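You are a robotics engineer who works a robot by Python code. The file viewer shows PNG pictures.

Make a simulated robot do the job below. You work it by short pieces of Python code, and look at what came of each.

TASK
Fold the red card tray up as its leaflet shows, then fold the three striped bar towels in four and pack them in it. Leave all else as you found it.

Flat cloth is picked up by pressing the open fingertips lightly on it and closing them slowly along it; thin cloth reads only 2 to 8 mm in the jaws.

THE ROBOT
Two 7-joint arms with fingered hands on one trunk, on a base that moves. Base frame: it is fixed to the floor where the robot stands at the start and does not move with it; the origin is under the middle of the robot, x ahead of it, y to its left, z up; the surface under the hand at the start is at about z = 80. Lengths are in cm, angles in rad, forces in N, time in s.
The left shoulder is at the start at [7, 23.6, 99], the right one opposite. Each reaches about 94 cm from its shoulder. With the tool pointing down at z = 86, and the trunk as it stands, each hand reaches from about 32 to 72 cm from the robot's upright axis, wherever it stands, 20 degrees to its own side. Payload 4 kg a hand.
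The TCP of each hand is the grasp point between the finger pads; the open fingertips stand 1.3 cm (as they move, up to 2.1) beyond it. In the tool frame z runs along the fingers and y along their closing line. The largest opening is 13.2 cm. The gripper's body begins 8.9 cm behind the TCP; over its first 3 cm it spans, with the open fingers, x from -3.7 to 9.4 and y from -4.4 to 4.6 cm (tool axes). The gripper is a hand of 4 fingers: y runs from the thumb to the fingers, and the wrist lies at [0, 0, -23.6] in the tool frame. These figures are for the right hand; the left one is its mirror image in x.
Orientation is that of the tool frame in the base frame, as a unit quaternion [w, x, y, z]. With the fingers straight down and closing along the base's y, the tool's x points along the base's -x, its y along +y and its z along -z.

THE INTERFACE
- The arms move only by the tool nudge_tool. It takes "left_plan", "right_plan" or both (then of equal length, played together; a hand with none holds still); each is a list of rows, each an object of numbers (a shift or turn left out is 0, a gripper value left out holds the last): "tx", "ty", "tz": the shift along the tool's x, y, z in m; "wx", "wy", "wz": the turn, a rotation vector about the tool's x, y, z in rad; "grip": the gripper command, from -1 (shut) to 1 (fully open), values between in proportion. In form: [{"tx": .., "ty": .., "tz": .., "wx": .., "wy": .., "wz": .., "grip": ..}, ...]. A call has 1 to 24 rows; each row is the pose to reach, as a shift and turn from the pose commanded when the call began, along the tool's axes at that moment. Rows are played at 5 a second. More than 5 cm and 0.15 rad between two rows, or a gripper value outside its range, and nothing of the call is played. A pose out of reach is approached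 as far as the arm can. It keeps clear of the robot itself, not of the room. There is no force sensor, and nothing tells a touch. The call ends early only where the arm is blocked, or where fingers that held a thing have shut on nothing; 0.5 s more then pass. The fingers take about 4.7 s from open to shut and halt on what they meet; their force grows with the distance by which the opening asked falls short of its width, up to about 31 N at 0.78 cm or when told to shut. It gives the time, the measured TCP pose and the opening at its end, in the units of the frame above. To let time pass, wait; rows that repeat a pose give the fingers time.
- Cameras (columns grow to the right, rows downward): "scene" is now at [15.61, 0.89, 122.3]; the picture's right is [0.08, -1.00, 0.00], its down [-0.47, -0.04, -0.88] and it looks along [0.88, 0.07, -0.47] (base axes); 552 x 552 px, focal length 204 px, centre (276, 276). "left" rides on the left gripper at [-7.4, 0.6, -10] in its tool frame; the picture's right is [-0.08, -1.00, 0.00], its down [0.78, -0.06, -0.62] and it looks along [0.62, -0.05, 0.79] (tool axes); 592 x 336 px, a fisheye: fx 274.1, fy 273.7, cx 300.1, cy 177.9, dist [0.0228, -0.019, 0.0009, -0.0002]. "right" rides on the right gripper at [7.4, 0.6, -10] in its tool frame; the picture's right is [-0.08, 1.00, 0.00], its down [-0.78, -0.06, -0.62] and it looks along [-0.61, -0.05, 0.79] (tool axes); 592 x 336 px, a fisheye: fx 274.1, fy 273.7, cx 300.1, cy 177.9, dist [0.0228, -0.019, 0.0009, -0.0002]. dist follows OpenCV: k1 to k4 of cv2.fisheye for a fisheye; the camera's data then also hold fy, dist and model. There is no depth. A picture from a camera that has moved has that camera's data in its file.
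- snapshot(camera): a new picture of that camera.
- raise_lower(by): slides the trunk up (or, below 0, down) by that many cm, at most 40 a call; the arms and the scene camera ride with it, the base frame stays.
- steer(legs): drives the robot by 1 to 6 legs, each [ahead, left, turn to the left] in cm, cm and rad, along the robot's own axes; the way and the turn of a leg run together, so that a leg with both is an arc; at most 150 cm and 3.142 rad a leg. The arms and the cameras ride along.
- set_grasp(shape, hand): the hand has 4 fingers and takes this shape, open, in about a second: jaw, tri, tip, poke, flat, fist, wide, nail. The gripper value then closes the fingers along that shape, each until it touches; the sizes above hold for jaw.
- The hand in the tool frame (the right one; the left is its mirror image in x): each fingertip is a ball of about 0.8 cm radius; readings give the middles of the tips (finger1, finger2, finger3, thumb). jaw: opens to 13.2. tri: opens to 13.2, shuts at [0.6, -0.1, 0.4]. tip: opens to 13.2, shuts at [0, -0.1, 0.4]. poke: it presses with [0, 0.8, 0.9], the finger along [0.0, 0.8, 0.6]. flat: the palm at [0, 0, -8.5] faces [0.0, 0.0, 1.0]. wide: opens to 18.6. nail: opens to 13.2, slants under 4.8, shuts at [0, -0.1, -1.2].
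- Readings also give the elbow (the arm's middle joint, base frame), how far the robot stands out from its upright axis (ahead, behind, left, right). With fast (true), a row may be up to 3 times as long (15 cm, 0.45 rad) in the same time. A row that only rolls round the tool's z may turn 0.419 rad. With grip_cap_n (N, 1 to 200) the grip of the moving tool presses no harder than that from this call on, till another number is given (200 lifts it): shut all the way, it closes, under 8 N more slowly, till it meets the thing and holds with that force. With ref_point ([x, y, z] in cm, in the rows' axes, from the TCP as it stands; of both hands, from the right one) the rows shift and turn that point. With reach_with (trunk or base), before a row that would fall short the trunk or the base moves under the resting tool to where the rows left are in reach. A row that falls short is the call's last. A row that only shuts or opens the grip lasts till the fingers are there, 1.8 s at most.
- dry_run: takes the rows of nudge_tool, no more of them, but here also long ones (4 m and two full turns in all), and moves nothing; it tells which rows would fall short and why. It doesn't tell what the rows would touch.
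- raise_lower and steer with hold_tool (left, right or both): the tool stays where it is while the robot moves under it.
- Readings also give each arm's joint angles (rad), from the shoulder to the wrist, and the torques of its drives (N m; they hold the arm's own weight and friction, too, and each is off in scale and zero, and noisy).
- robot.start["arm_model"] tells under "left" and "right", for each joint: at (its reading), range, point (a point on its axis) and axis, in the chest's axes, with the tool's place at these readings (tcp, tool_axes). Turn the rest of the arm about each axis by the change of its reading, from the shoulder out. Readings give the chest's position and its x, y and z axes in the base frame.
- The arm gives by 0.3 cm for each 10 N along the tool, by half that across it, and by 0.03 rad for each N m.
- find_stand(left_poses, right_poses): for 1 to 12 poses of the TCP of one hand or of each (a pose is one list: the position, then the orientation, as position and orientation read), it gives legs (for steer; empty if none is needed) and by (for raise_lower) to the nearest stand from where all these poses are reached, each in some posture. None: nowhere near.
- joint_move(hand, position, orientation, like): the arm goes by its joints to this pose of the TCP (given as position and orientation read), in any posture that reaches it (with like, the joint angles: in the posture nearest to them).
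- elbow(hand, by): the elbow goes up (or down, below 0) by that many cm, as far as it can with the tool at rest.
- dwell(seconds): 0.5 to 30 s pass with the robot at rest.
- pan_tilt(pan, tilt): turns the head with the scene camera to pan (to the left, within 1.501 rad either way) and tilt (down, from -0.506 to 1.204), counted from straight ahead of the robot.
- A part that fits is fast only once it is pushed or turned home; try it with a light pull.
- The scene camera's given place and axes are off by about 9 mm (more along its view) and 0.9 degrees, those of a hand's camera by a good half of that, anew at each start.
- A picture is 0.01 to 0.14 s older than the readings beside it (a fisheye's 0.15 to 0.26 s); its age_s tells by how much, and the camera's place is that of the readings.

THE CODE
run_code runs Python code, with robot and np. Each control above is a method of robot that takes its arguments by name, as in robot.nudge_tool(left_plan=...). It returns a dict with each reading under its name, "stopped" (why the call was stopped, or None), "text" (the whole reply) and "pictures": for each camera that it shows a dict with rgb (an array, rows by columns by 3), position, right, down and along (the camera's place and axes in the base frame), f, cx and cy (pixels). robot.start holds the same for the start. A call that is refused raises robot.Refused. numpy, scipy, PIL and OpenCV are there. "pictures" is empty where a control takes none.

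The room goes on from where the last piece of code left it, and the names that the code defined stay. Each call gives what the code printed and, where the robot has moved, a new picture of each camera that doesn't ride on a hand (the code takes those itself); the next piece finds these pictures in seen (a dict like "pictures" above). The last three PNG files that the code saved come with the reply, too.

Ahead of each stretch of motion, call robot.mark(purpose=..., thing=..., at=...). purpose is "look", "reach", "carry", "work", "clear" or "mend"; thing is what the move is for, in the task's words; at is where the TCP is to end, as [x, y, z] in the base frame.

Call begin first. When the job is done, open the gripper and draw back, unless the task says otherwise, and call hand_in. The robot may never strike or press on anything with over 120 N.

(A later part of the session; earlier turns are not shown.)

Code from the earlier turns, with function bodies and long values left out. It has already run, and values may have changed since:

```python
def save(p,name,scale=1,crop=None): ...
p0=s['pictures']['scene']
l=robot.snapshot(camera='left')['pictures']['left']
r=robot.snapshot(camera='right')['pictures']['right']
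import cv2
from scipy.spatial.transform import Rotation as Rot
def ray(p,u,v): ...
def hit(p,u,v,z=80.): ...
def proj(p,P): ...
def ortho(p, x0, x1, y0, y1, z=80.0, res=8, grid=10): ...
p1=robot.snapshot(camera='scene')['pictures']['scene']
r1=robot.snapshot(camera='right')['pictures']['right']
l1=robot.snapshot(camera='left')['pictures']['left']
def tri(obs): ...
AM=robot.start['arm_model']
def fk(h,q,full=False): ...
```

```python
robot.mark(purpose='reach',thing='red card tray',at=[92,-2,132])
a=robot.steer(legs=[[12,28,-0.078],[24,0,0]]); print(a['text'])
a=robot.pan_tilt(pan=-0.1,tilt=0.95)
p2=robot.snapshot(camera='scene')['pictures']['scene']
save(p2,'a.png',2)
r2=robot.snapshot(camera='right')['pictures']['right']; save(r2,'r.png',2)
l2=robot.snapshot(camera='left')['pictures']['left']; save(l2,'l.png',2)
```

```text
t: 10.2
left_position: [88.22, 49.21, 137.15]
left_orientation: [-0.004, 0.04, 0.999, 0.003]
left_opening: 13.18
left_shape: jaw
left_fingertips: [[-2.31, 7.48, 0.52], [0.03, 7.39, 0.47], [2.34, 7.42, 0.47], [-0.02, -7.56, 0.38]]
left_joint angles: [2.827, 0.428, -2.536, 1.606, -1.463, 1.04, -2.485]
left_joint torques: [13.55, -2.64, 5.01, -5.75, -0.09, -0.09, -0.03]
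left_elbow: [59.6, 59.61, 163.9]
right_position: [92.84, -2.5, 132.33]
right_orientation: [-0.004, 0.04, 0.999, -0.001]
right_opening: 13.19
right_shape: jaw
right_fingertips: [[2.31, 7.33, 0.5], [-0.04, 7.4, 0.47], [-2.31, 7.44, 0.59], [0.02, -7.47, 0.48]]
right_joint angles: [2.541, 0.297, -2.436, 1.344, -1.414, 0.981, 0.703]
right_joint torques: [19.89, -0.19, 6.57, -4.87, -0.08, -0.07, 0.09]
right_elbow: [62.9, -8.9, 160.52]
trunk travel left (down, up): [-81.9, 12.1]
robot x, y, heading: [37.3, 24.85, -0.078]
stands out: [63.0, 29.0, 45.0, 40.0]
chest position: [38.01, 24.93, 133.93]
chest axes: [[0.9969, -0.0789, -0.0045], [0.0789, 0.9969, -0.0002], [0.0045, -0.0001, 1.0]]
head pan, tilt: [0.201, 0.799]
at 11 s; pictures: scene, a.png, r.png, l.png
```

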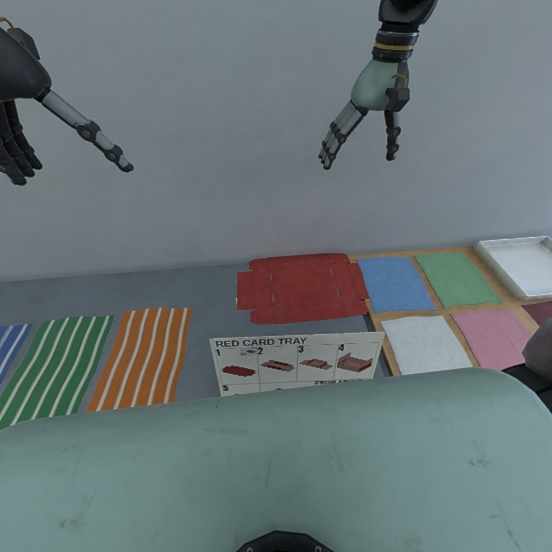

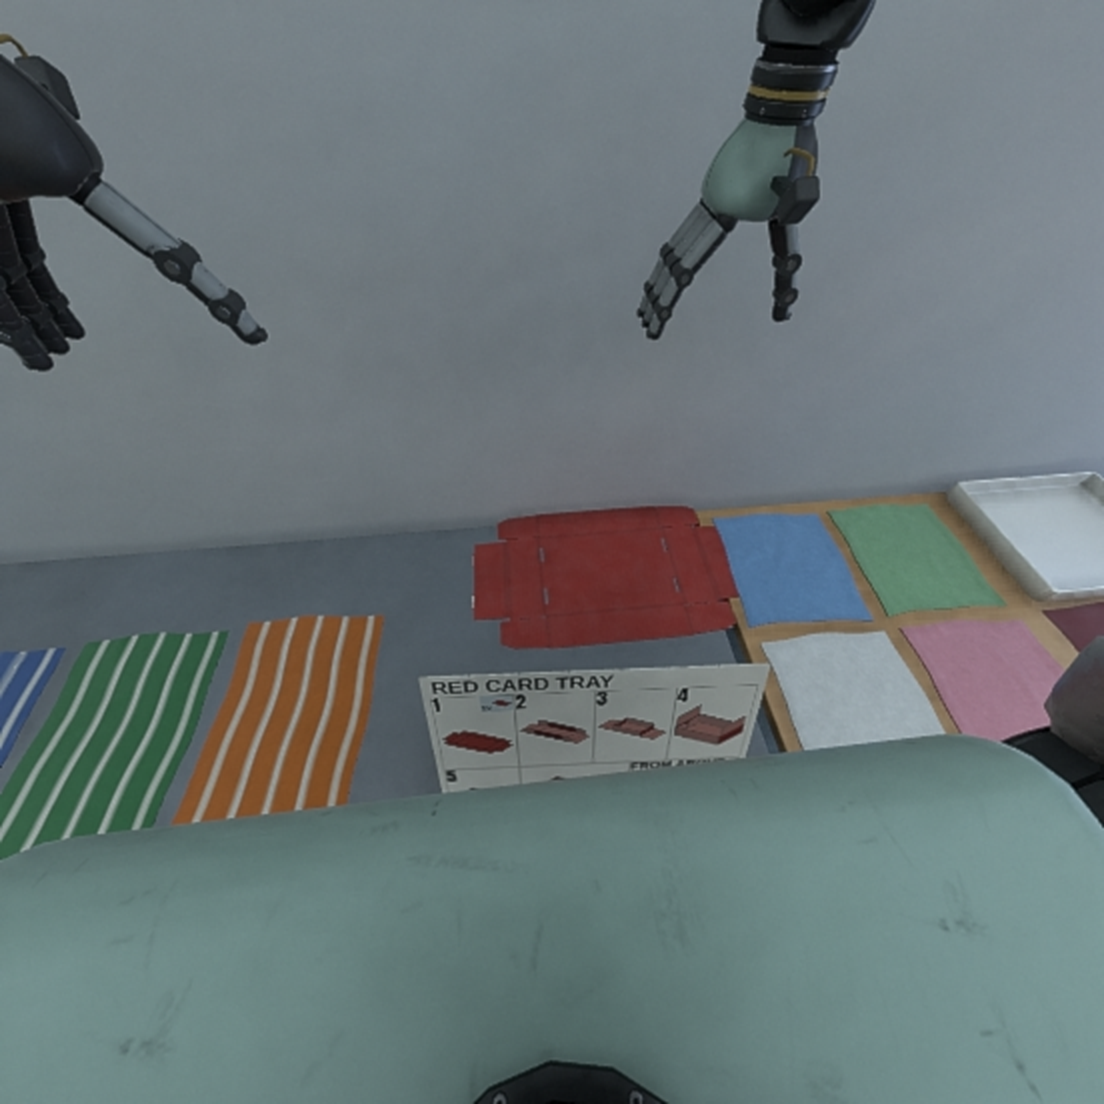

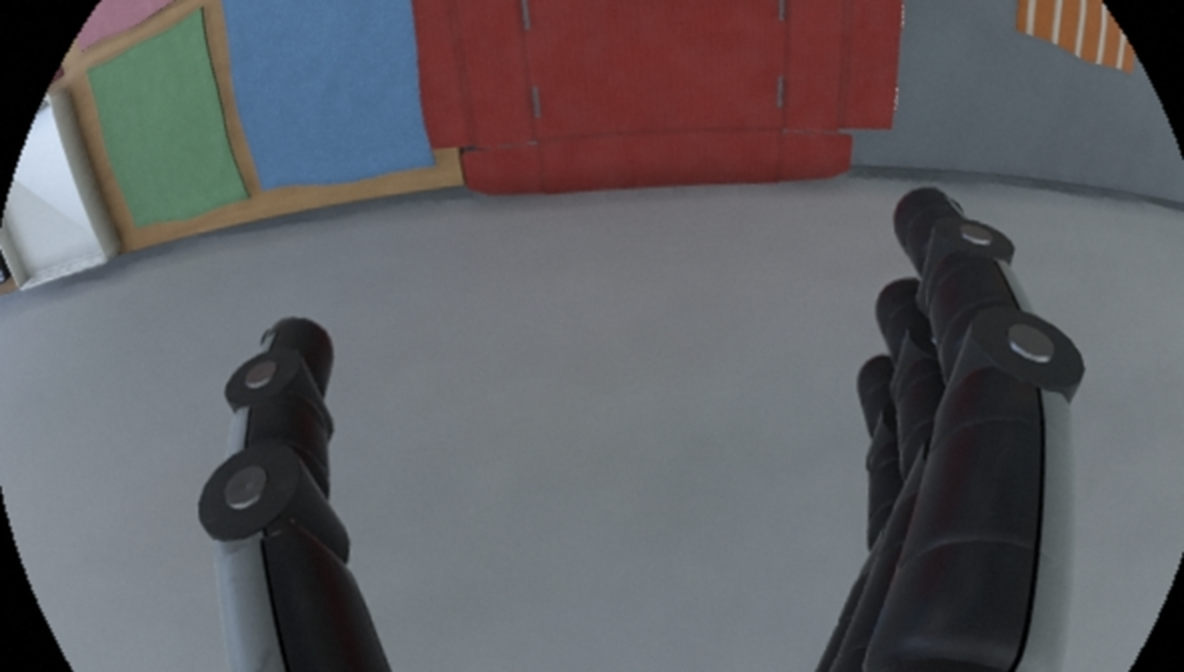

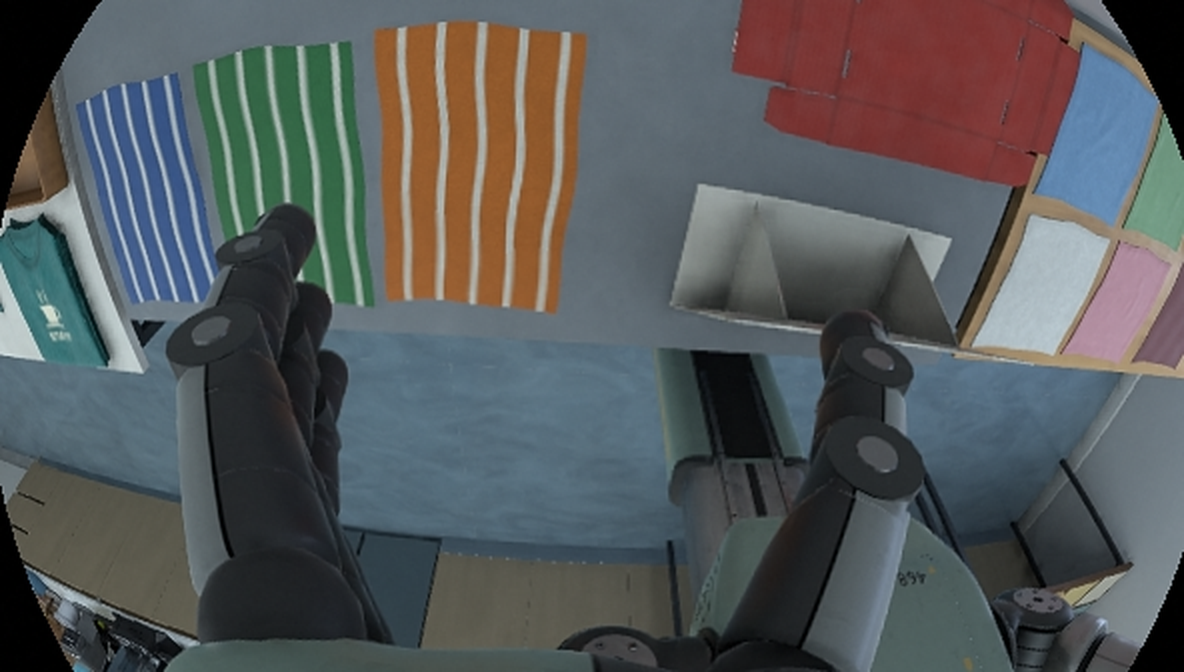

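```python
ims=[ortho(p,55,120,-35,65,z=80.5,res=9) for p in (p2,l2,r2)]
for i,im in enumerate(ims): save(im,'o%d.png'%i)
for p in (p2,l2,r2): print(p['position'],p['along'])
```

```text
[ 50.78  23.15 152.99] [ 0.5716 -0.1023 -0.8141]
[ 95.37  49.18 147.28] [-0.619   0.0061 -0.7854]
[ 85.41  -1.42 142.44] [ 0.6062 -0.0982 -0.7891]
at 11 s; pictures: o0.png, o1.png, o2.png
```

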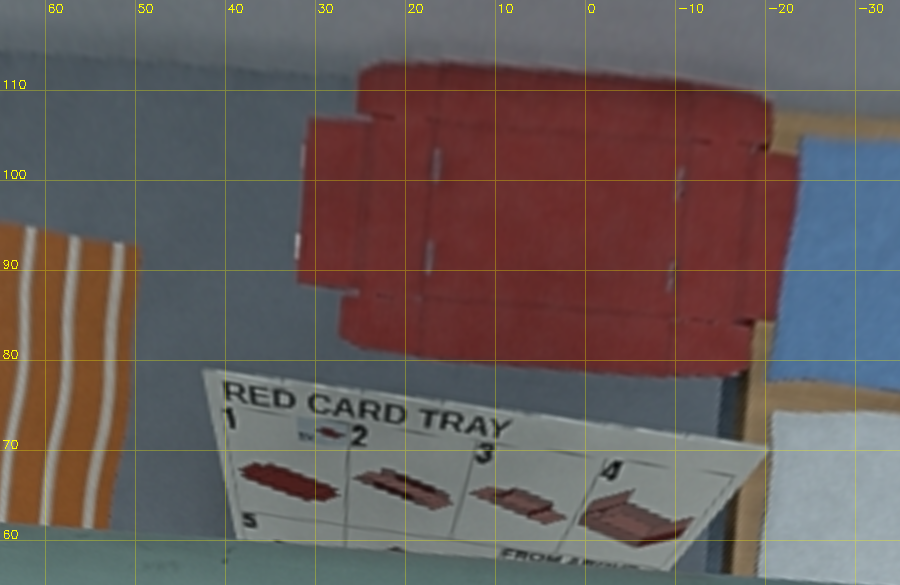

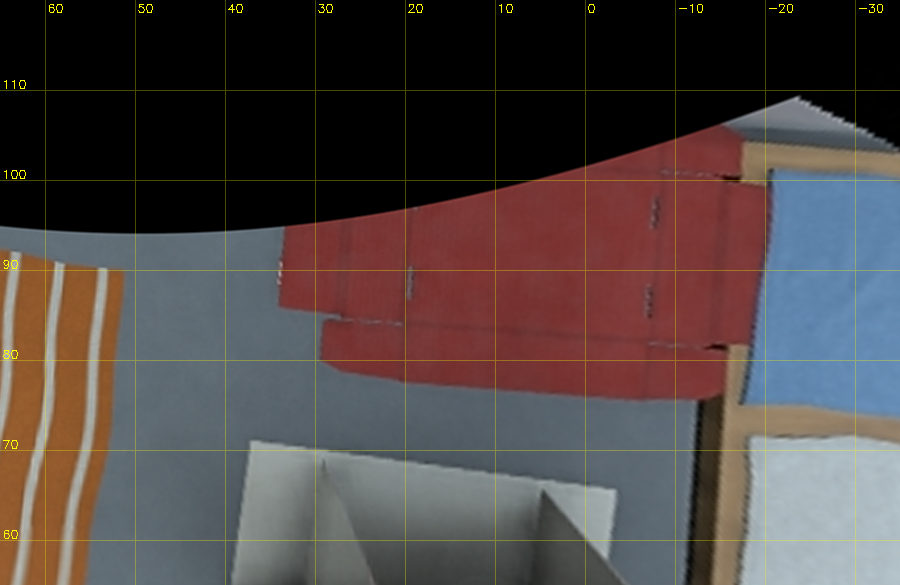

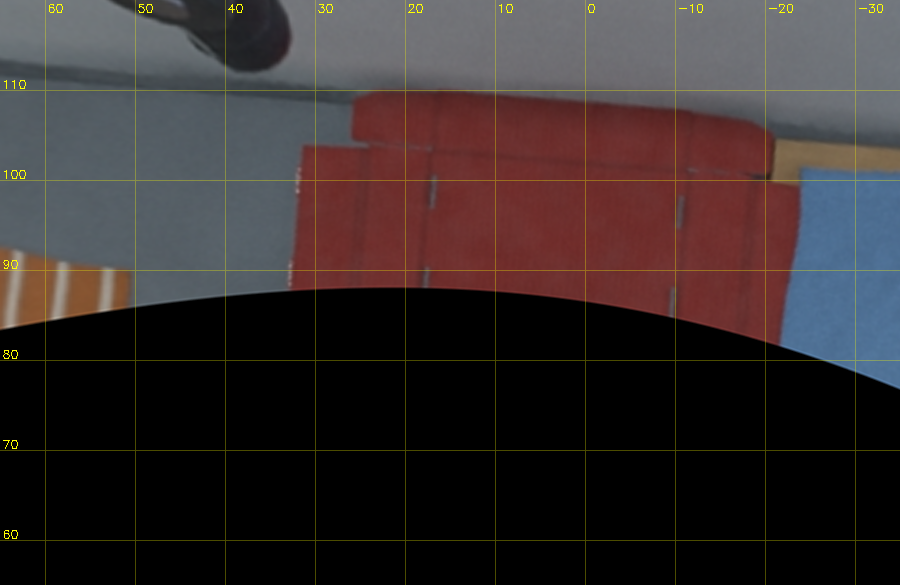

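```python
def q2R(q): return Rot.from_quat([q[1],q[2],q[3],q[0]]).as_matrix()
def R2q(R):
    q=Rot.from_matrix(R).as_quat(); return [q[3],q[0],q[1],q[2]]
ST=a
def tips(st,h):
    return np.array(st[h+'_position'])+np.array(st[h+'_fingertips'])@q2R(st[h+'_orientation']).T
def overlay(p,pts,rad=0.8,scale=3,crop=None,col=(255,255,0)):
    im=cv2.resize(p['rgb'],None,fx=scale,fy=scale,interpolation=cv2.INTER_CUBIC)
    for P in pts:
        uv=proj(p,P); d=np.linalg.norm(np.array(P)-p['position'])
        cv2.circle(im,(int((uv[0]+.5)*scale),int((uv[1]+.5)*scale)),max(2,int(rad/d*p['f']*scale)),col,1)
    if crop: im=im[crop[1]*scale:crop[3]*scale,crop[0]*scale:crop[2]*scale]
    return im
save(overlay(r2,tips(a,'right'),crop=(90,70,560,260)),'r.png')
save(overlay(l2,tips(a,'left'),crop=(60,70,530,260)),'l.png')
save(overlay(p2,np.r_[tips(a,'left'),tips(a,'right')],scale=4,crop=(0,110,420,210)),'a.png')
```

```text
at 11 s; pictures: r.png, l.png, a.png
```

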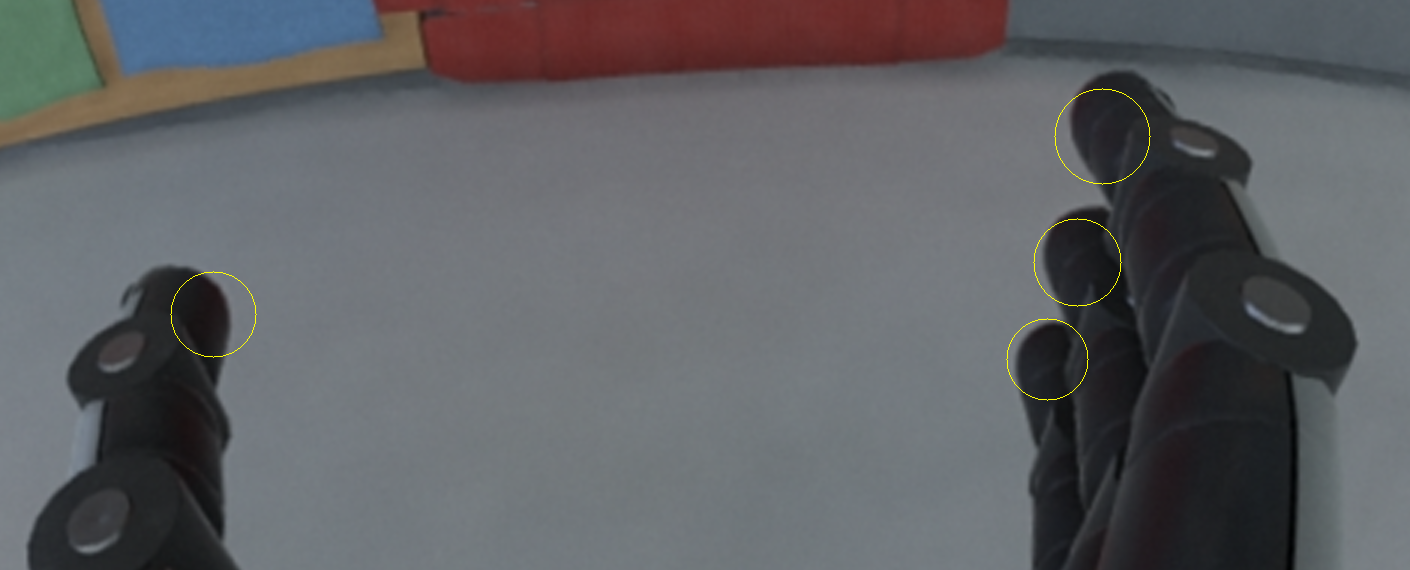

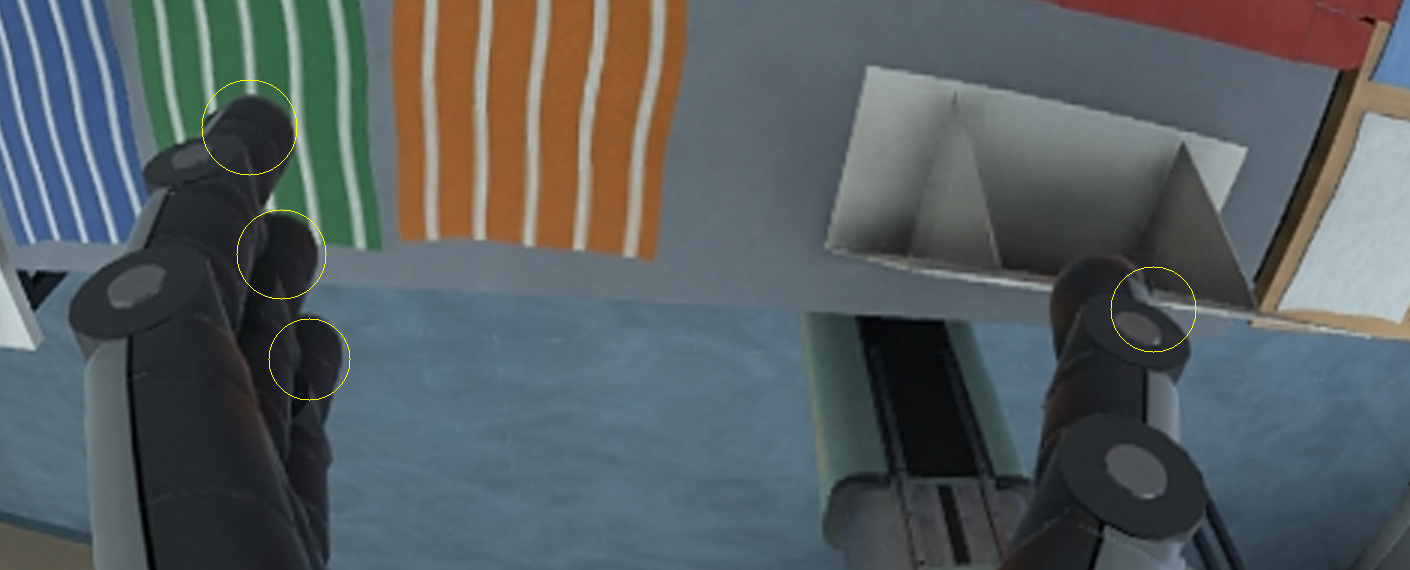

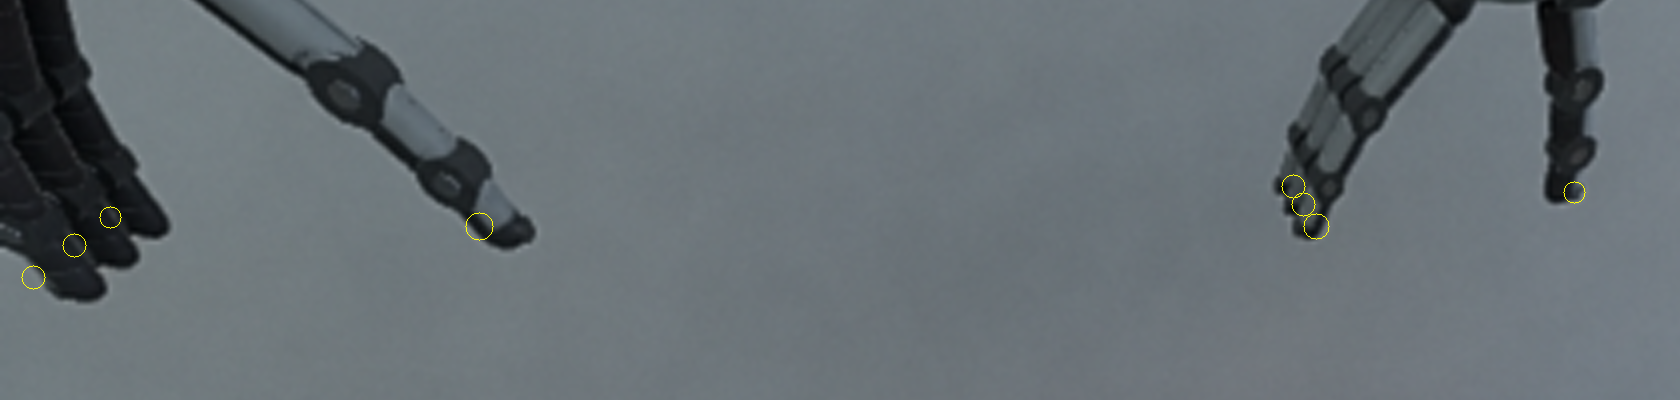

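```python
from scipy.optimize import least_squares
PICS={'p0':('scene',p0),'p1':('scene',p1),'p2':('scene',p2),'l':('left',l),'l1':('left',l1),'l2':('left',l2),'r':('right',r),'r1':('right',r1),'r2':('right',r2)}
def match(pref,pt,P,half=4,srch=5,z=80.5,res=6):
    x,y=P[:2]
    T=ortho(pref,x-half,x+half,y-half,y+half,z,res,0).astype(np.float32)
    S=ortho(pt,x-half-srch,x+half+srch,y-half-srch,y+half+srch,z,res,0).astype(np.float32)
    if (T.sum(-1)==0).mean()>0.01: return None,0
    T=cv2.GaussianBlur(T,(0,0),1.5); S=cv2.GaussianBlur(S,(0,0),1.5)
    m=cv2.matchTemplate(S,T,cv2.TM_CCOEFF_NORMED); m[~np.isfinite(m)]=0
    i,j=np.unravel_index(m.argmax(),m.shape)
    if i in(0,m.shape[0]-1) or j in (0,m.shape[1]-1): return None,0
    if (S[i:i+T.shape[0],j:j+T.shape[1]].sum(-1)<1).mean()>0.01: return None,0
    di=.5*(m[i-1,j]-m[i+1,j])/(m[i-1,j]-2*m[i,j]+m[i+1,j]); dj=.5*(m[i,j-1]-m[i,j+1])/(m[i,j-1]-2*m[i,j]+m[i,j+1])
    Q=np.array([x+srch-(i+di)/res,y+srch-(j+dj)/res,z])
    return proj(pt,Q),m[i,j]
feat=[('l2',(85.5,31.5)),('l2',(80,28)),('l2',(88.5,19.5)),('l2',(86.5,-7)),('l2',(96.5,-7.5)),('l2',(90,52)),('l2',(73.5,-17.5)),('l2',(81.5,-16.5)),('l2',(101,-19)),
 ('r2',(103.5,29)),('r2',(98.7,17)),('r2',(100.5,-22.5)),('r1',(71,-46.5)),('r1',(100,-50)),('r1',(100,-76)),('r1',(71,-74)),('l2',(53,55)),('l2',(55,82)),('l2',(93,79)),('l2',(96,108)),('l2',(57,110)),('l2',(97,135)),('l2',(58,136)),('p0',(47.5,-18.5)),('p0',(46,-44.5))]
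OBS=[]; PT=[]
for k,(ref,xy) in enumerate(feat):
    P=np.array([*xy,80.5]); ob=[]
    for n,(c,p) in PICS.items():
        if n==ref: ob.append((n,proj(p,P),1)); continue
        uv,sc=match(PICS[ref][1],p,P)
        if uv is not None and sc>0.85: ob.append((n,uv,sc))
    print(k,xy,[(n,round(float(sc),2)) for n,uv,sc in ob])
    if len(ob)>1:
        PT.append(P); OBS+= [(n,len(PT)-1,uv) for n,uv,sc in ob]
```

```text
0 (85.5, 31.5) [('p2', 0.99), ('l2', 1.0), ('r', 0.97)]
1 (80, 28) [('p2', 0.99), ('l2', 1.0), ('r', 0.98)]
2 (88.5, 19.5) [('p2', 0.89), ('l2', 1.0)]
3 (86.5, -7) [('l2', 1.0)]
4 (96.5, -7.5) [('l2', 1.0)]
5 (90, 52) [('p2', 0.98), ('l2', 1.0), ('r1', 0.88), ('r2', 0.96)]
6 (73.5, -17.5) [('p0', 0.94), ('p1', 0.94), ('p2', 0.97), ('l2', 1.0), ('r', 0.92), ('r1', 0.95)]
7 (81.5, -16.5) [('p0', 0.95), ('p1', 0.95), ('p2', 0.98), ('l2', 1.0), ('r', 0.93), ('r1', 0.95)]
8 (101, -19) [('p1', 0.89), ('p2', 0.91), ('l2', 1.0), ('r', 0.91), ('r1', 0.92), ('r2', 0.96)]
9 (103.5, 29) [('p1', 0.95), ('p2', 0.99), ('r2', 1.0)]
10 (98.7, 17) [('p2', 0.89), ('r2', 1.0)]
11 (100.5, -22.5) [('p1', 0.97), ('p2', 0.98), ('l2', 0.96), ('r', 0.97), ('r1', 0.99), ('r2', 1.0)]
12 (71, -46.5) [('p0', 0.94), ('p1', 0.98), ('p2', 0.98), ('l1', 0.92), ('l2', 0.9), ('r1', 1.0)]
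13 (100, -50) [('p1', 0.94), ('p2', 0.97), ('r', 0.88), ('r1', 1.0), ('r2', 0.91)]
14 (100, -76) [('r1', 1.0)]
15 (71, -74) [('p1', 0.95), ('p2', 0.97), ('r', 0.9), ('r1', 1.0), ('r2', 0.94)]
16 (53, 55) [('p0', 0.92), ('p1', 0.97), ('l', 0.98), ('l1', 0.86), ('l2', 1.0), ('r1', 0.93)]
17 (55, 82) [('p1', 0.96), ('l1', 0.99), ('l2', 1.0)]
18 (93, 79) [('l2', 1.0)]
19 (96, 108) [('p1', 0.89), ('p2', 0.97), ('l2', 1.0)]
20 (57, 110) [('l2', 1.0)]
21 (97, 135) [('l2', 1.0)]
22 (58, 136) [('p1', 0.92), ('l2', 1.0)]
23 (47.5, -18.5) [('p0', 1.0), ('p1', 0.98), ('l', 0.9), ('l1', 0.95), ('l2', 0.87)]
24 (46, -44.5) [('p0', 1.0), ('p1', 0.98), ('l1', 0.94), ('l2', 0.9)]
at 11 s; pictures: none, as the robot has not moved
```

```python
def corr(p,c):
    q=dict(p); A=np.stack([p['right'],p['down'],p['along']],1)
    U,_,Vt=np.linalg.svd(A); A=U@Vt
    B=A@Rot.from_rotvec(c[:3]).as_matrix()
    q['right'],q['down'],q['along']=B[:,0],B[:,1],B[:,2]
    q['position']=np.array(p['position'])+A@c[3:6]
    return q
tr,tl=tips(a,'right'),tips(a,'left')
# (picture, 3D point, pixel, sigma)
FIX=[('r2',tr[0],(90+1115/3-.5,70+114/3-.5),3),('r2',tr[1],(90+1085/3-.5,70+248/3-.5),3),('r2',tr[2],(90+1054/3-.5,70+358/3-.5),3),('r2',tr[3],(90+188/3-.5,70+307/3-.5),6),
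     ('l2',tl[0],(60+252/3-.5,70+138/3-.5),3),('l2',tl[1],(60+278/3-.5,70+256/3-.5),3),('l2',tl[2],(60+306/3-.5,70+353/3-.5),3),('l2',tl[3],(60+1095/3-.5,70+298/3-.5),12),
     ('p2',tl[0],(85/4-.5,110+285/4-.5),2),('p2',tl[1],(120/4-.5,110+253/4-.5),2),('p2',tl[2],(153/4-.5,110+222/4-.5),2),('p2',tl[3],(512/4-.5,110+233/4-.5),2),
     ('p2',tr[0],(1305/4-.5,110+227/4-.5),1.5),('p2',tr[3],(1557/4-.5,110+191/4-.5),1.5)]
CI={'scene':0,'left':1,'right':2}
def resid(x):
    C=x[:18].reshape(3,6); P=x[18:].reshape(-1,3); R=[]
    cp={n:corr(p,C[CI[c]]) for n,(c,p) in PICS.items()}
    for n,k,uv in OBS: R+=list((proj(cp[n],P[k])-uv)/0.7)
    for n,X,uv,s in FIX: R+=list((proj(cp[n],X)-uv)/s)
    R+=list(C[0,:3]/0.012)+list(C[0,3:]/np.array([.6,.6,1.]))
    for i in (1,2): R+=list(C[i,:3]/0.008)+list(C[i,3:]/0.4)
    return np.array(R)
x0=np.r_[np.zeros(18),np.array(PT).ravel()]
sol=least_squares(resid,x0,loss='soft_l1')
C=sol.x[:18].reshape(3,6); print(C.round(4)); print(sol.x[18:].reshape(-1,3).round(1))
rr=resid(sol.x); print(np.sqrt(np.mean(rr[:2*len(OBS)]**2))*.7); print(rr[2*len(OBS):2*len(OBS)+2*len(FIX)].round(1))
for (n,k,uv),e in zip(OBS,rr[:2*len(OBS)].reshape(-1,2)*.7):
    if np.abs(e).max()>1.2: print(n,k,e.round(1))
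```

```text
[[-2.6700e-02  7.3000e-03  4.2000e-03 -3.5640e-01 -2.2790e-01 -2.0689e+00]
 [ 7.0000e-03  3.4000e-03  1.1400e-02  5.2400e-01  3.4070e-01 -1.1097e+00]
 [ 1.2000e-03 -5.3000e-03  1.0000e-03  2.7880e-01  1.2370e-01  7.5990e-01]]
[[ 85.9  30.   80.2]
 [ 80.3  26.5  80.2]
 [ 89.   17.5  80. ]
 [ 90.8  50.9  80.1]
 [ 73.5 -20.6  80.4]
 [ 81.4 -19.4  80.3]
 [101.6 -22.4  80.3]
 [103.9  28.6  80.4]
 [ 99.2  16.8  80.2]
 [100.8 -22.5  80.3]
 [ 71.2 -46.4  80.5]
 [100.  -49.8  80.5]
 [ 71.2 -74.1  80.3]
 [ 53.2  54.2  79.9]
 [ 55.4  81.6  79.8]
 [ 97.3 107.9  79.8]
 [ 59.1 136.   79.8]
 [ 45.  -19.   80.2]
 [ 43.2 -45.3  80.3]]
0.575759018140138
[ 0.2  0.2  0.6  0.4  0.5 -0.3 -0.3  0.   0.3 -0.4  0.7 -0.4  0.5 -0.3
  0.1 -0.1  8.  -7.9 -0.3 -0.3 -8.8  7.6 -0.7 -0.3  0.4 -0.5 -0.  -0.4]
r 11 [-1.2  0.1]
l1 13 [ 0.3 -6.2]
r1 13 [ 0.  -1.6]
at 11 s; pictures: none, as the robot has not moved
```

```python
FIX[8]=('p2',tl[2],(85/4-.5,110+285/4-.5),2); FIX[10]=('p2',tl[0],(153/4-.5,110+222/4-.5),2)
OBS=[o for o in OBS if not (o[0]=='l1' and o[1]==13)]
sol=least_squares(resid,sol.x,loss='soft_l1')
C=sol.x[:18].reshape(3,6); np.set_printoptions(suppress=True,linewidth=160); print(C.round(4)); print(sol.x[18:].reshape(-1,3).round(1)[:,2])
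def snap(c):
    p=robot.snapshot(camera=c)['pictures'][c]; q=corr(p,C[CI[c]]); q['raw']=p; return q
cp={n:corr(p,C[CI[c]]) for n,(c,p) in PICS.items()}
for i,n in enumerate(('p2','l2','r2')): save(ortho(cp[n],62,116,-32,56,z=80.2,res=13,grid=5),'o%d.png'%i)
```

```text
[[-0.0268  0.0068  0.0041 -0.3356 -0.2392 -2.0851]
 [ 0.0056  0.0038  0.0103  0.5203  0.3163 -1.1172]
 [ 0.0013 -0.0048  0.0009  0.277   0.1242  0.764 ]]
[80.2 80.3 80.  80.2 80.4 80.3 80.2 80.4 80.2 80.3 80.5 80.5 80.3 80.  79.9 79.9 80.  80.2 80.3]
at 11 s; pictures: o0.png, o1.png, o2.png
```

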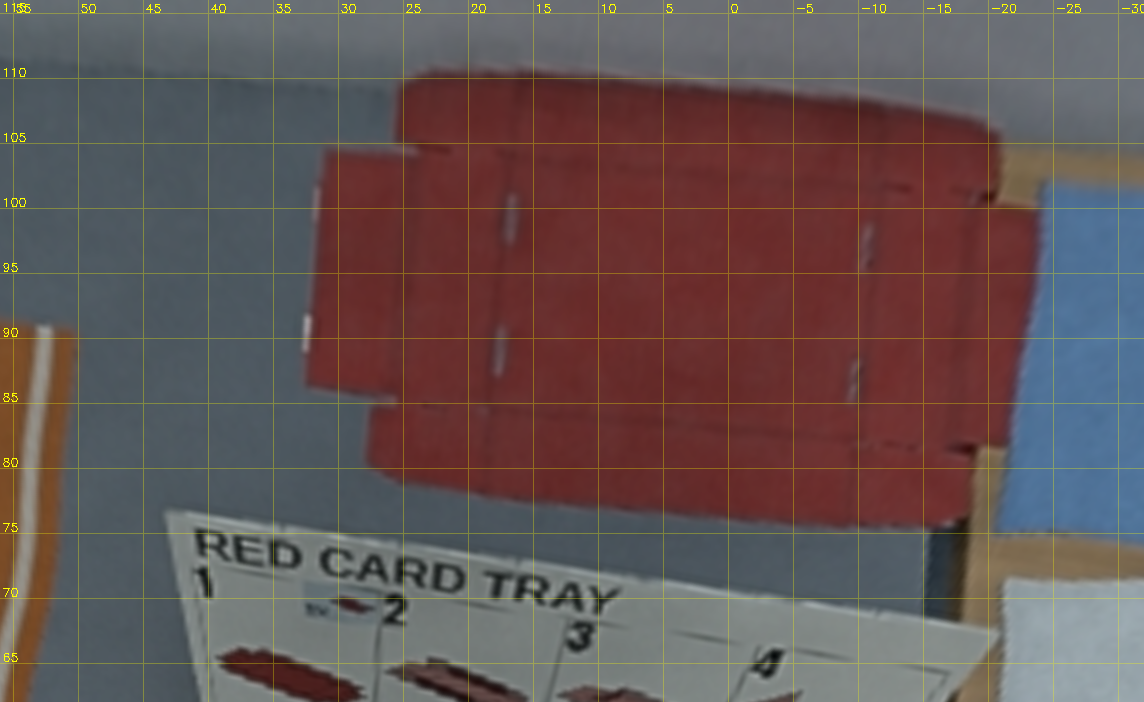

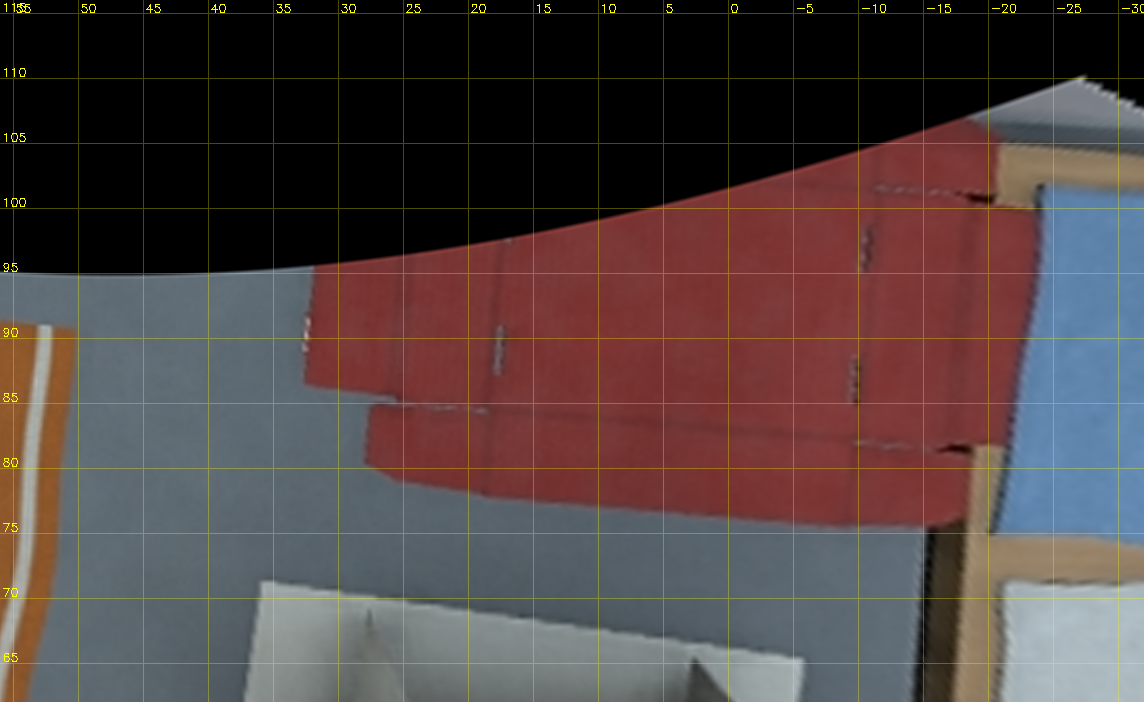

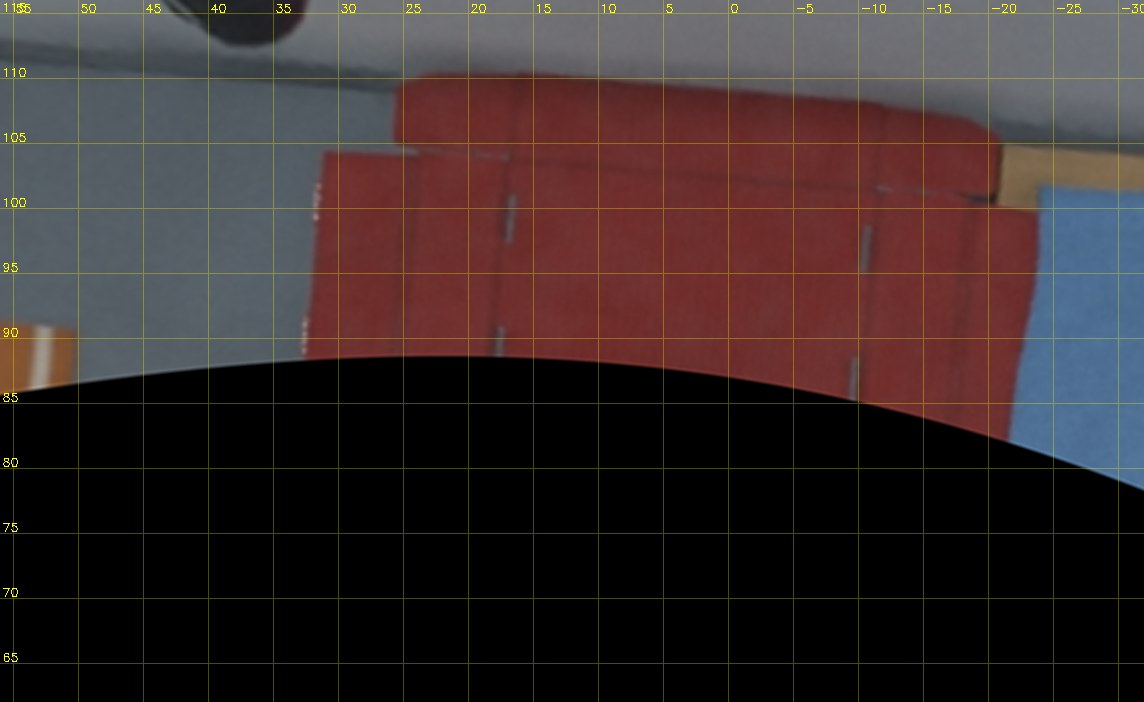

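```python
from scipy.spatial.transform import Slerp
print('TR',tri([(cp['p0'],140+888/5-.5,220+106/5-.5),(cp['p1'],650/2-.5,549/2-.5),(cp['r1'],862/2-.5,153/2-.5),(cp['p2'],769/2-.5,664/2-.5)]))
print('TL',tri([(cp['p1'],427/2-.5,496/2-.5),(cp['r1'],1168/2-.5,240/2-.5),(cp['p2'],418/2-.5,676/2-.5)]))
print('BL',tri([(cp['p0'],140+66/5-.5,220+588/5-.5),(cp['p1'],418/2-.5,635/2-.5),(cp['l1'],508/2,22/2),(cp['l'],421/2,57/2)]))
print('BR',tri([(cp['p0'],140+824/5-.5,220+730/5-.5),(cp['p1'],611/2-.5,697/2-.5),(cp['l1'],838/2,104/2),(cp['l'],1000/2,215/2)]))
HS=('left','right')
CMD={}; GR={'left':1.,'right':1.}
def upd(a):
    global ST
    if 'left_position' in a: ST=a
    return a
def meas(h): return np.array(ST[h+'_position'],float),q2R(ST[h+'_orientation'])
def sync(*hs):
    for h in (hs or HS): CMD[h]=meas(h)
sync()
def Rz(a): return Rot.from_rotvec([0,0,a]).as_matrix()
def Rv(v,a): v=np.array(v,float); return Rot.from_rotvec(v/np.linalg.norm(v)*a).as_matrix()
RD=np.diag([-1.,1,-1])   # fingers down, fingers on the +y side
def down(yaw): return Rz(yaw)@RD
def gv(op): return float(np.clip(op/13.2*2-1,-1,1))
def chest():
    return np.array(ST['chest position']),np.array(ST['chest axes']).T
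def rangle(A,B): return np.linalg.norm(Rot.from_matrix(A.T@B).as_rotvec())
def dense(h,wps,step,rstep,smooth=0):
    """wps: list of (P,R,grip[,step]); gives poses with a cumulative row count"""
    P,R=CMD[h]; g=GR[h]; out=[(0.,P,R,g)]; t=0
    for w in wps:
        P1=P if w[0] is None else np.array(w[0],float); R1=R if len(w)<2 or w[1] is None else w[1]; g1=g if len(w)<3 or w[2] is None else w[2]
        s=w[3] if len(w)>3 else step
        n=max(np.linalg.norm(P1-P)/s,rangle(R,R1)/rstep,abs(g1-g)/0.085,1e-3)
        t+=n; out.append((t,P1,R1,g1)); P,R,g=P1,R1,g1
    return out
def sample(d,n,smooth=0):
    T=np.array([x[0] for x in d]); ts=T[-1]*np.arange(0,n+1)/n
    Ps=np.stack([np.interp(ts,T,[x[1][k] for x in d]) for k in range(3)],1)
    for _ in range(smooth): Ps[1:-1]=.25*Ps[:-2]+.5*Ps[1:-1]+.25*Ps[2:]
    Rs=Slerp(T,Rot.from_matrix([x[2] for x in d]))(np.clip(ts,0,T[-1])).as_matrix()
    gs=np.interp(ts,T,[x[3] for x in d])
    return [(Ps[i],Rs[i],float(gs[i])) for i in range(1,n+1)]
def plan(left=None,right=None,step=4.,rstep=0.14,smooth=0,n=None):
    D={h:dense(h,w,step,rstep) for h,w in (('left',left),('right',right)) if w}
    N=max([int(np.ceil(d[-1][0]-1e-6)) for d in D.values()]+[1,n or 1])
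    return {h:sample(d,N,smooth) for h,d in D.items()}
def rows(h,seq,ref=None):
    P0,R0=ref or CMD[h]; out=[]
    for P,R,g in seq:
        t=R0.T@(P-P0)/100; w=Rot.from_matrix(R0.T@R).as_rotvec()
        out.append(dict(tx=float(t[0]),ty=float(t[1]),tz=float(t[2]),wx=float(w[0]),wy=float(w[1]),wz=float(w[2]),grip=float(np.clip(g,-1,1))))
    return out
def report(hs=HS):
    for h in hs:
        P,R=meas(h); e=P-CMD[h][0]; w=Rot.from_matrix(R@CMD[h][1].T).as_rotvec()
        print(h,'t',ST['t'],'P',P.round(2),'err',e.round(2),w.round(3),'open',ST[h+'_opening'],'\n   q',ST[h+'_joint angles'],'tau',ST[h+'_joint torques'],'\n   elbow',ST[h+'_elbow'],'tips',ST[h+'_fingertips'])
def play(pl,quiet=False,**kw):
    N=len(next(iter(pl.values()))); k=int(np.ceil(N/24)); b=np.linspace(0,N,k+1).round().astype(int)
    for i,j in zip(b[:-1],b[1:]):
        a=upd(robot.nudge_tool(**{h+'_plan':rows(h,s[i:j]) for h,s in pl.items()},**kw))
        for h,s in pl.items(): CMD[h]=(s[j-1][0].copy(),s[j-1][1].copy()); GR[h]=s[j-1][2]
        extra=[x for x in a['text'].split('\n') if not any(x.startswith(y) for y in ('t:','left_','right_','trunk travel','robot x','stands out','chest ','head pan'))]
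        if extra: print('>>',extra)
        if a['stopped']:
            print('STOPPED',a['stopped']); report(pl.keys()); return False
    if not quiet: report(pl.keys())
    return True
def go(left=None,right=None,step=4.,rstep=0.14,smooth=0,n=None,quiet=False,**kw):
    return play(plan(left,right,step,rstep,smooth,n),quiet,**kw)
def dry(pl):
    pl={h:[s[i] for i in np.unique(np.linspace(0,len(s)-1,min(24,len(s))).round().astype(int))] for h,s in pl.items()}
    print(robot.dry_run(**{h+'_plan':rows(h,s) for h,s in pl.items()})['text'])
def ik(h,P,R,q,it=30,ch=None):
    c,A=ch or chest(); Pl=A.T@(P-c); Rl=A.T@R; q=np.array(q,float); rg=np.array(AM[h]['range'])
    for _ in range(it):
        p,T,pts,axs=fk(h,q,True)
        e=np.r_[(Pl-p)/30,Rot.from_matrix(Rl@T.T).as_rotvec()]
        if np.linalg.norm(e)<1e-4: break
        J=np.r_[np.cross(axs,p-pts).T/30,axs.T]; W=np.ones(7)
        for _2 in range(3):
            Jw=J*W; dq=W*(Jw.T@np.linalg.solve(Jw@Jw.T+1e-4*np.eye(6),e))
            bad=((q+dq<rg[:,0])&(q<=rg[:,0]+1e-6))|((q+dq>rg[:,1])&(q>=rg[:,1]-1e-6))
            if not bad.any(): break
            W[bad]=0
        q=np.clip(q+dq*min(1,0.3/max(np.abs(dq).max(),1e-9)),rg[:,0],rg[:,1])
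    return q,np.linalg.norm(e)
def links(h,q,ch=None):
    c,A=ch or chest(); p,T,pts,axs=fk(h,q,True)
    return c+pts@A.T,c+A@p,A@T
```

```text
TR (array([ 61.26,  -5.13, 106.59]), [[-0.3, -0.0], [0.2, 0.2], [0.2, -0.2], [-0.0, -0.2]])
TL (array([ 67.23,  36.53, 106.4 ]), [[0.2, -0.0], [-0.1, 0.8], [-0.2, 1.0]])
BL (array([52.23, 38.45, 80.5 ]), [[0.1, -0.0], [0.1, 0.0], [-0.0, -0.1], [-0.6, 0.4]])
BR (array([46.47, -3.07, 80.55]), [[-0.8, -0.8], [0.6, 0.6], [-0.4, -0.0], [0.2, -0.1]])
at 11 s; pictures: none, as the robot has not moved
```

```python
LTR,LTL,LBL,LBR=map(np.array,([61.3,-5.1,106.6],[67.2,36.5,106.5],[52.2,38.5,80.5],[46.5,-3.1,80.5]))
LP=[(LBR*(1-u)+LBL*u)*(1-v)+(LTR*(1-u)+LTL*u)*v for u in np.linspace(0,1,29) for v in np.linspace(0,1,16)]
for u,b in ((0.2,[66,2.7,80.3]),(0.8,[69.5,27.6,80.3])):
    top=LTR*(1-u)+LTL*u; LP+=[top*v+np.array(b)*(1-v) for v in np.linspace(0,1,15)]
LP=np.array(LP)
TH=-0.078; UX=np.array([np.cos(TH),np.sin(TH),0]); UY=np.array([-np.sin(TH),np.cos(TH),0]); UZ=np.array([0,0,1.])
WALL=np.array([110.5,17,0])@UX
def spheres(h,q,ch=None):
    J,P,R=links(h,q,ch); S=[]; sx=1 if h=='right' else -1
    for t in np.linspace(0.15,1,7): S.append((*(J[1]*(1-t)+J[3]*t),6.5))
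    for t in np.linspace(0,1,9): S.append((*(J[3]*(1-t)+J[4]*t),5.8-t*0.8))
    for t in np.linspace(0.3,1,3): S.append((*(J[4]*(1-t)+J[5]*t),4.6))
    for z,r in ((-20,4.0),(-16,4.2),(-12,4.8)): S.append((*(P+R@[0,0,z]),r))
    S.append((*(P+R@[7.4*sx,0.6,-11],),2.6))
    return np.array(S)
def clear(h,q,ch=None):
    S=spheres(h,q,ch)
    dl=(np.linalg.norm(S[:,None,:3]-LP[None],axis=2)-S[:,3:4]).min()
    dw=(WALL-S[:,:3]@UX-S[:,3]).min(); dt=(S[:,2]-S[:,3]-80).min()
    return dl,dw,dt
def sim(pl,q0=None,every=4,ch=None,show=True):
    q={h:np.array((q0 or {}).get(h,ST[h+'_joint angles']),float) for h in HS}
    N=len(next(iter(pl.values()))); mins={h:np.full(3,99.) for h in pl}; mm=99; me=0
    for i in range(N):
        for h,s in pl.items():
            q[h],e=ik(h,s[i][0],s[i][1],q[h],ch=ch); me=max(me,e); c=clear(h,q[h],ch); mins[h]=np.minimum(mins[h],c)
            if show and (i%every==every-1 or i==N-1): print(i,h,q[h].round(2),'e%.3f'%e,'elbow',links(h,q[h],ch)[0][3].round(0),'clr',np.round(c,1))
        A,B=spheres('left',q['left'],ch),spheres('right',q['right'],ch)
        mm=min(mm,(np.linalg.norm(A[:,None,:3]-B[None,:,:3],axis=2)-A[:,3:4]-B[None,:,3]).min())
    print('rows',N,'min leaflet/wall/table',{h:m.round(1).tolist() for h,m in mins.items()},'arm-arm %.1f'%mm,'ikerr %.3f'%me)
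    return q
BC=np.array([92.95,3.6,80.2]); BTH=-0.087
def B(X,Y,z): return np.array([BC[0],BC[1],0])+Rz(BTH)@np.array([X,Y,0.])+[0,0,z]
Rn=down(np.pi/2+BTH)
pl=plan(right=[(B(0,-2,90),Rn,1)],left=[([86,42,104],Rn,1)])
q=sim(pl); dry(pl)
```

```text
Traceback (most recent call last):
  File "code14", line 37, in <module>
    q=sim(pl); dry(pl)
  File "code14", line 27, in sim
    q[h],e=ik(h,s[i][0],s[i][1],q[h],ch=ch); me=max(me,e); c=clear(h,q[h],ch); mins[h]=np.minimum(mins[h],c)
                                                             ~~~~~^^^^^^^^^^^
  File "code14", line 18, in clear
    S=spheres(h,q,ch)
  File "code14", line 16, in spheres
    return np.array(S)
           ~~~~~~~~^^^
ValueError: setting an array element with a sequence. The requested array has an inhomogeneous shape after 1 dimensions. The detected shape was (23,) + inhomogeneous part.
at 11 s; pictures: none, as the robot has not moved
```

```python
def spheres(h,q,ch=None):
    J,P,R=links(h,q,ch); S=[]; sx=1 if h=='right' else -1
    for t in np.linspace(0.15,1,7): S.append((*(J[1]*(1-t)+J[3]*t),6.5))
    for t in np.linspace(0,1,9): S.append((*(J[3]*(1-t)+J[4]*t),5.8-t*0.8))
    for t in np.linspace(0.3,1,3): S.append((*(J[4]*(1-t)+J[5]*t),4.6))
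    for z,r in ((-20,4.0),(-16,4.2),(-12,4.8)): S.append((*(P+R@[0,0,z]),r))
    S.append((*(P+R@[7.4*sx,0.6,-11]),2.6))
    return np.array(S)
q=sim(pl); dry(pl)
```

```text
3 left [ 2.63  0.63 -2.33  1.88 -1.33  0.75 -1.61] e0.000 elbow [ 64.  65. 159.] clr [32.2 16.6 51.1]
3 right [ 2.36  0.42 -2.39  1.61 -1.12  0.69  0.53] e0.000 elbow [ 66. -13. 156.] clr [27.8 11.4 45.5]
7 left [ 2.39  0.68 -2.28  2.03 -1.19  0.49 -0.89] e0.000 elbow [ 69.  66. 153.] clr [24.6 20.  42.3]
7 right [ 2.15  0.39 -2.48  1.67 -0.86  0.46  0.16] e0.000 elbow [ 71. -13. 150.] clr [25.3 11.6 31.3]
11 left [ 2.12  0.64 -2.27  2.05 -1.07  0.23 -0.27] e0.000 elbow [ 74.  65. 148.] clr [17.  21.6 31.2]
11 right [ 1.86  0.28 -2.57  1.54 -0.67  0.31 -0.31] e0.000 elbow [ 75. -10. 141.] clr [24.4 11.7 17.2]
rows 12 min leaflet/wall/table {'left': [17.0, 15.1, 31.2], 'right': [24.4, 11.4, 17.2]} arm-arm 30.3 ikerr 0.000
every row is in reach
left fingertips at the last pose, as now bent (base frame): [[78.7, 44.9, 103.5], [78.5, 42.6, 103.5], [78.3, 40.3, 103.5], [93.5, 41.3, 103.6]]
right fingertips at the last pose, as now bent (base frame): [[85.1, -0.1, 89.6], [85.3, 2.2, 89.6], [85.5, 4.5, 89.6], [100.1, 0.9, 89.7]]
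at 11 s; pictures: scene
```

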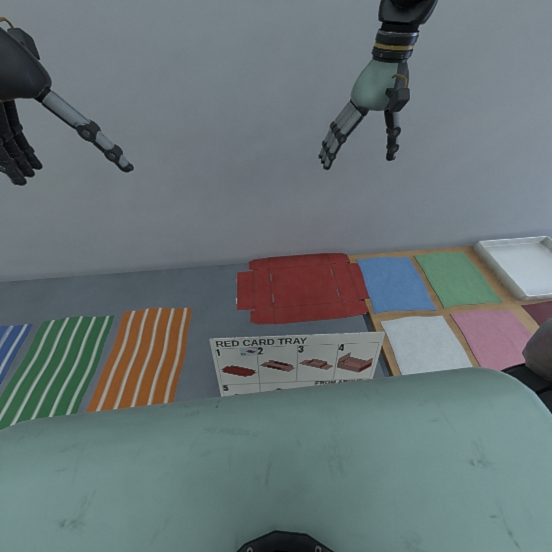

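```python
robot.mark(purpose='reach',thing='red card tray',at=B(0,-2,85).round(1).tolist())
upd(robot.set_grasp(shape='nail',hand='left')); print(ST['left_fingertips'],ST['left_opening'])
go(right=[(B(0,-2,85),Rn,gv(12))],left=[([84,40,98],Rn,gv(4.4))])
l3=snap('left'); r3=snap('right'); p3=snap('scene')
save(l3,'l.png',2); save(r3,'r.png',2); save(p3,'a.png',4,(130,170,430,400))
```

```text
[[-2.27, 10.12, -1.18], [0.03, 7.39, 0.47], [2.27, 10.03, -1.08], [-0.02, -7.56, 0.38]] 13.19
>> ["left joints allow a turn about the tool's z of: [2.793, -3.316]", "right joints allow a turn about the tool's z of: [3.84, -2.618]"]
left t 16.6 P [84.04 39.95 97.99] err [ 0.04 -0.05 -0.01] [ 0.003 -0.    -0.004] open 4.1 
   q [1.923, 0.632, -2.183, 2.07, -1.093, 0.063, -0.216] tau [17.18, -0.74, 8.46, -1.28, -0.07, 0.02, -0.01] 
   elbow [76.03, 64.0, 142.39] tips [[-2.35, 10.13, -1.03], [-0.06, 3.01, -1.12], [2.32, 10.14, -1.01], [-0.07, -3.09, -1.19]]
right t 16.6 P [92.71  1.56 85.06] err [-0.07 -0.05  0.06] [-0.001  0.001  0.001] open 12.06 
   q [1.595, 0.415, -2.217, 1.412, -0.944, 0.113, -0.536] tau [22.87, 1.6, 8.66, -0.16, -0.09, -0.05, 0.1] 
   elbow [74.31, -13.29, 132.71] tips [[2.28, 6.74, 0.44], [0.06, 6.76, 0.5], [-2.24, 6.82, 0.58], [0.08, -6.9, 0.42]]
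at 17 s; pictures: scene, l.png, r.png, a.png
```

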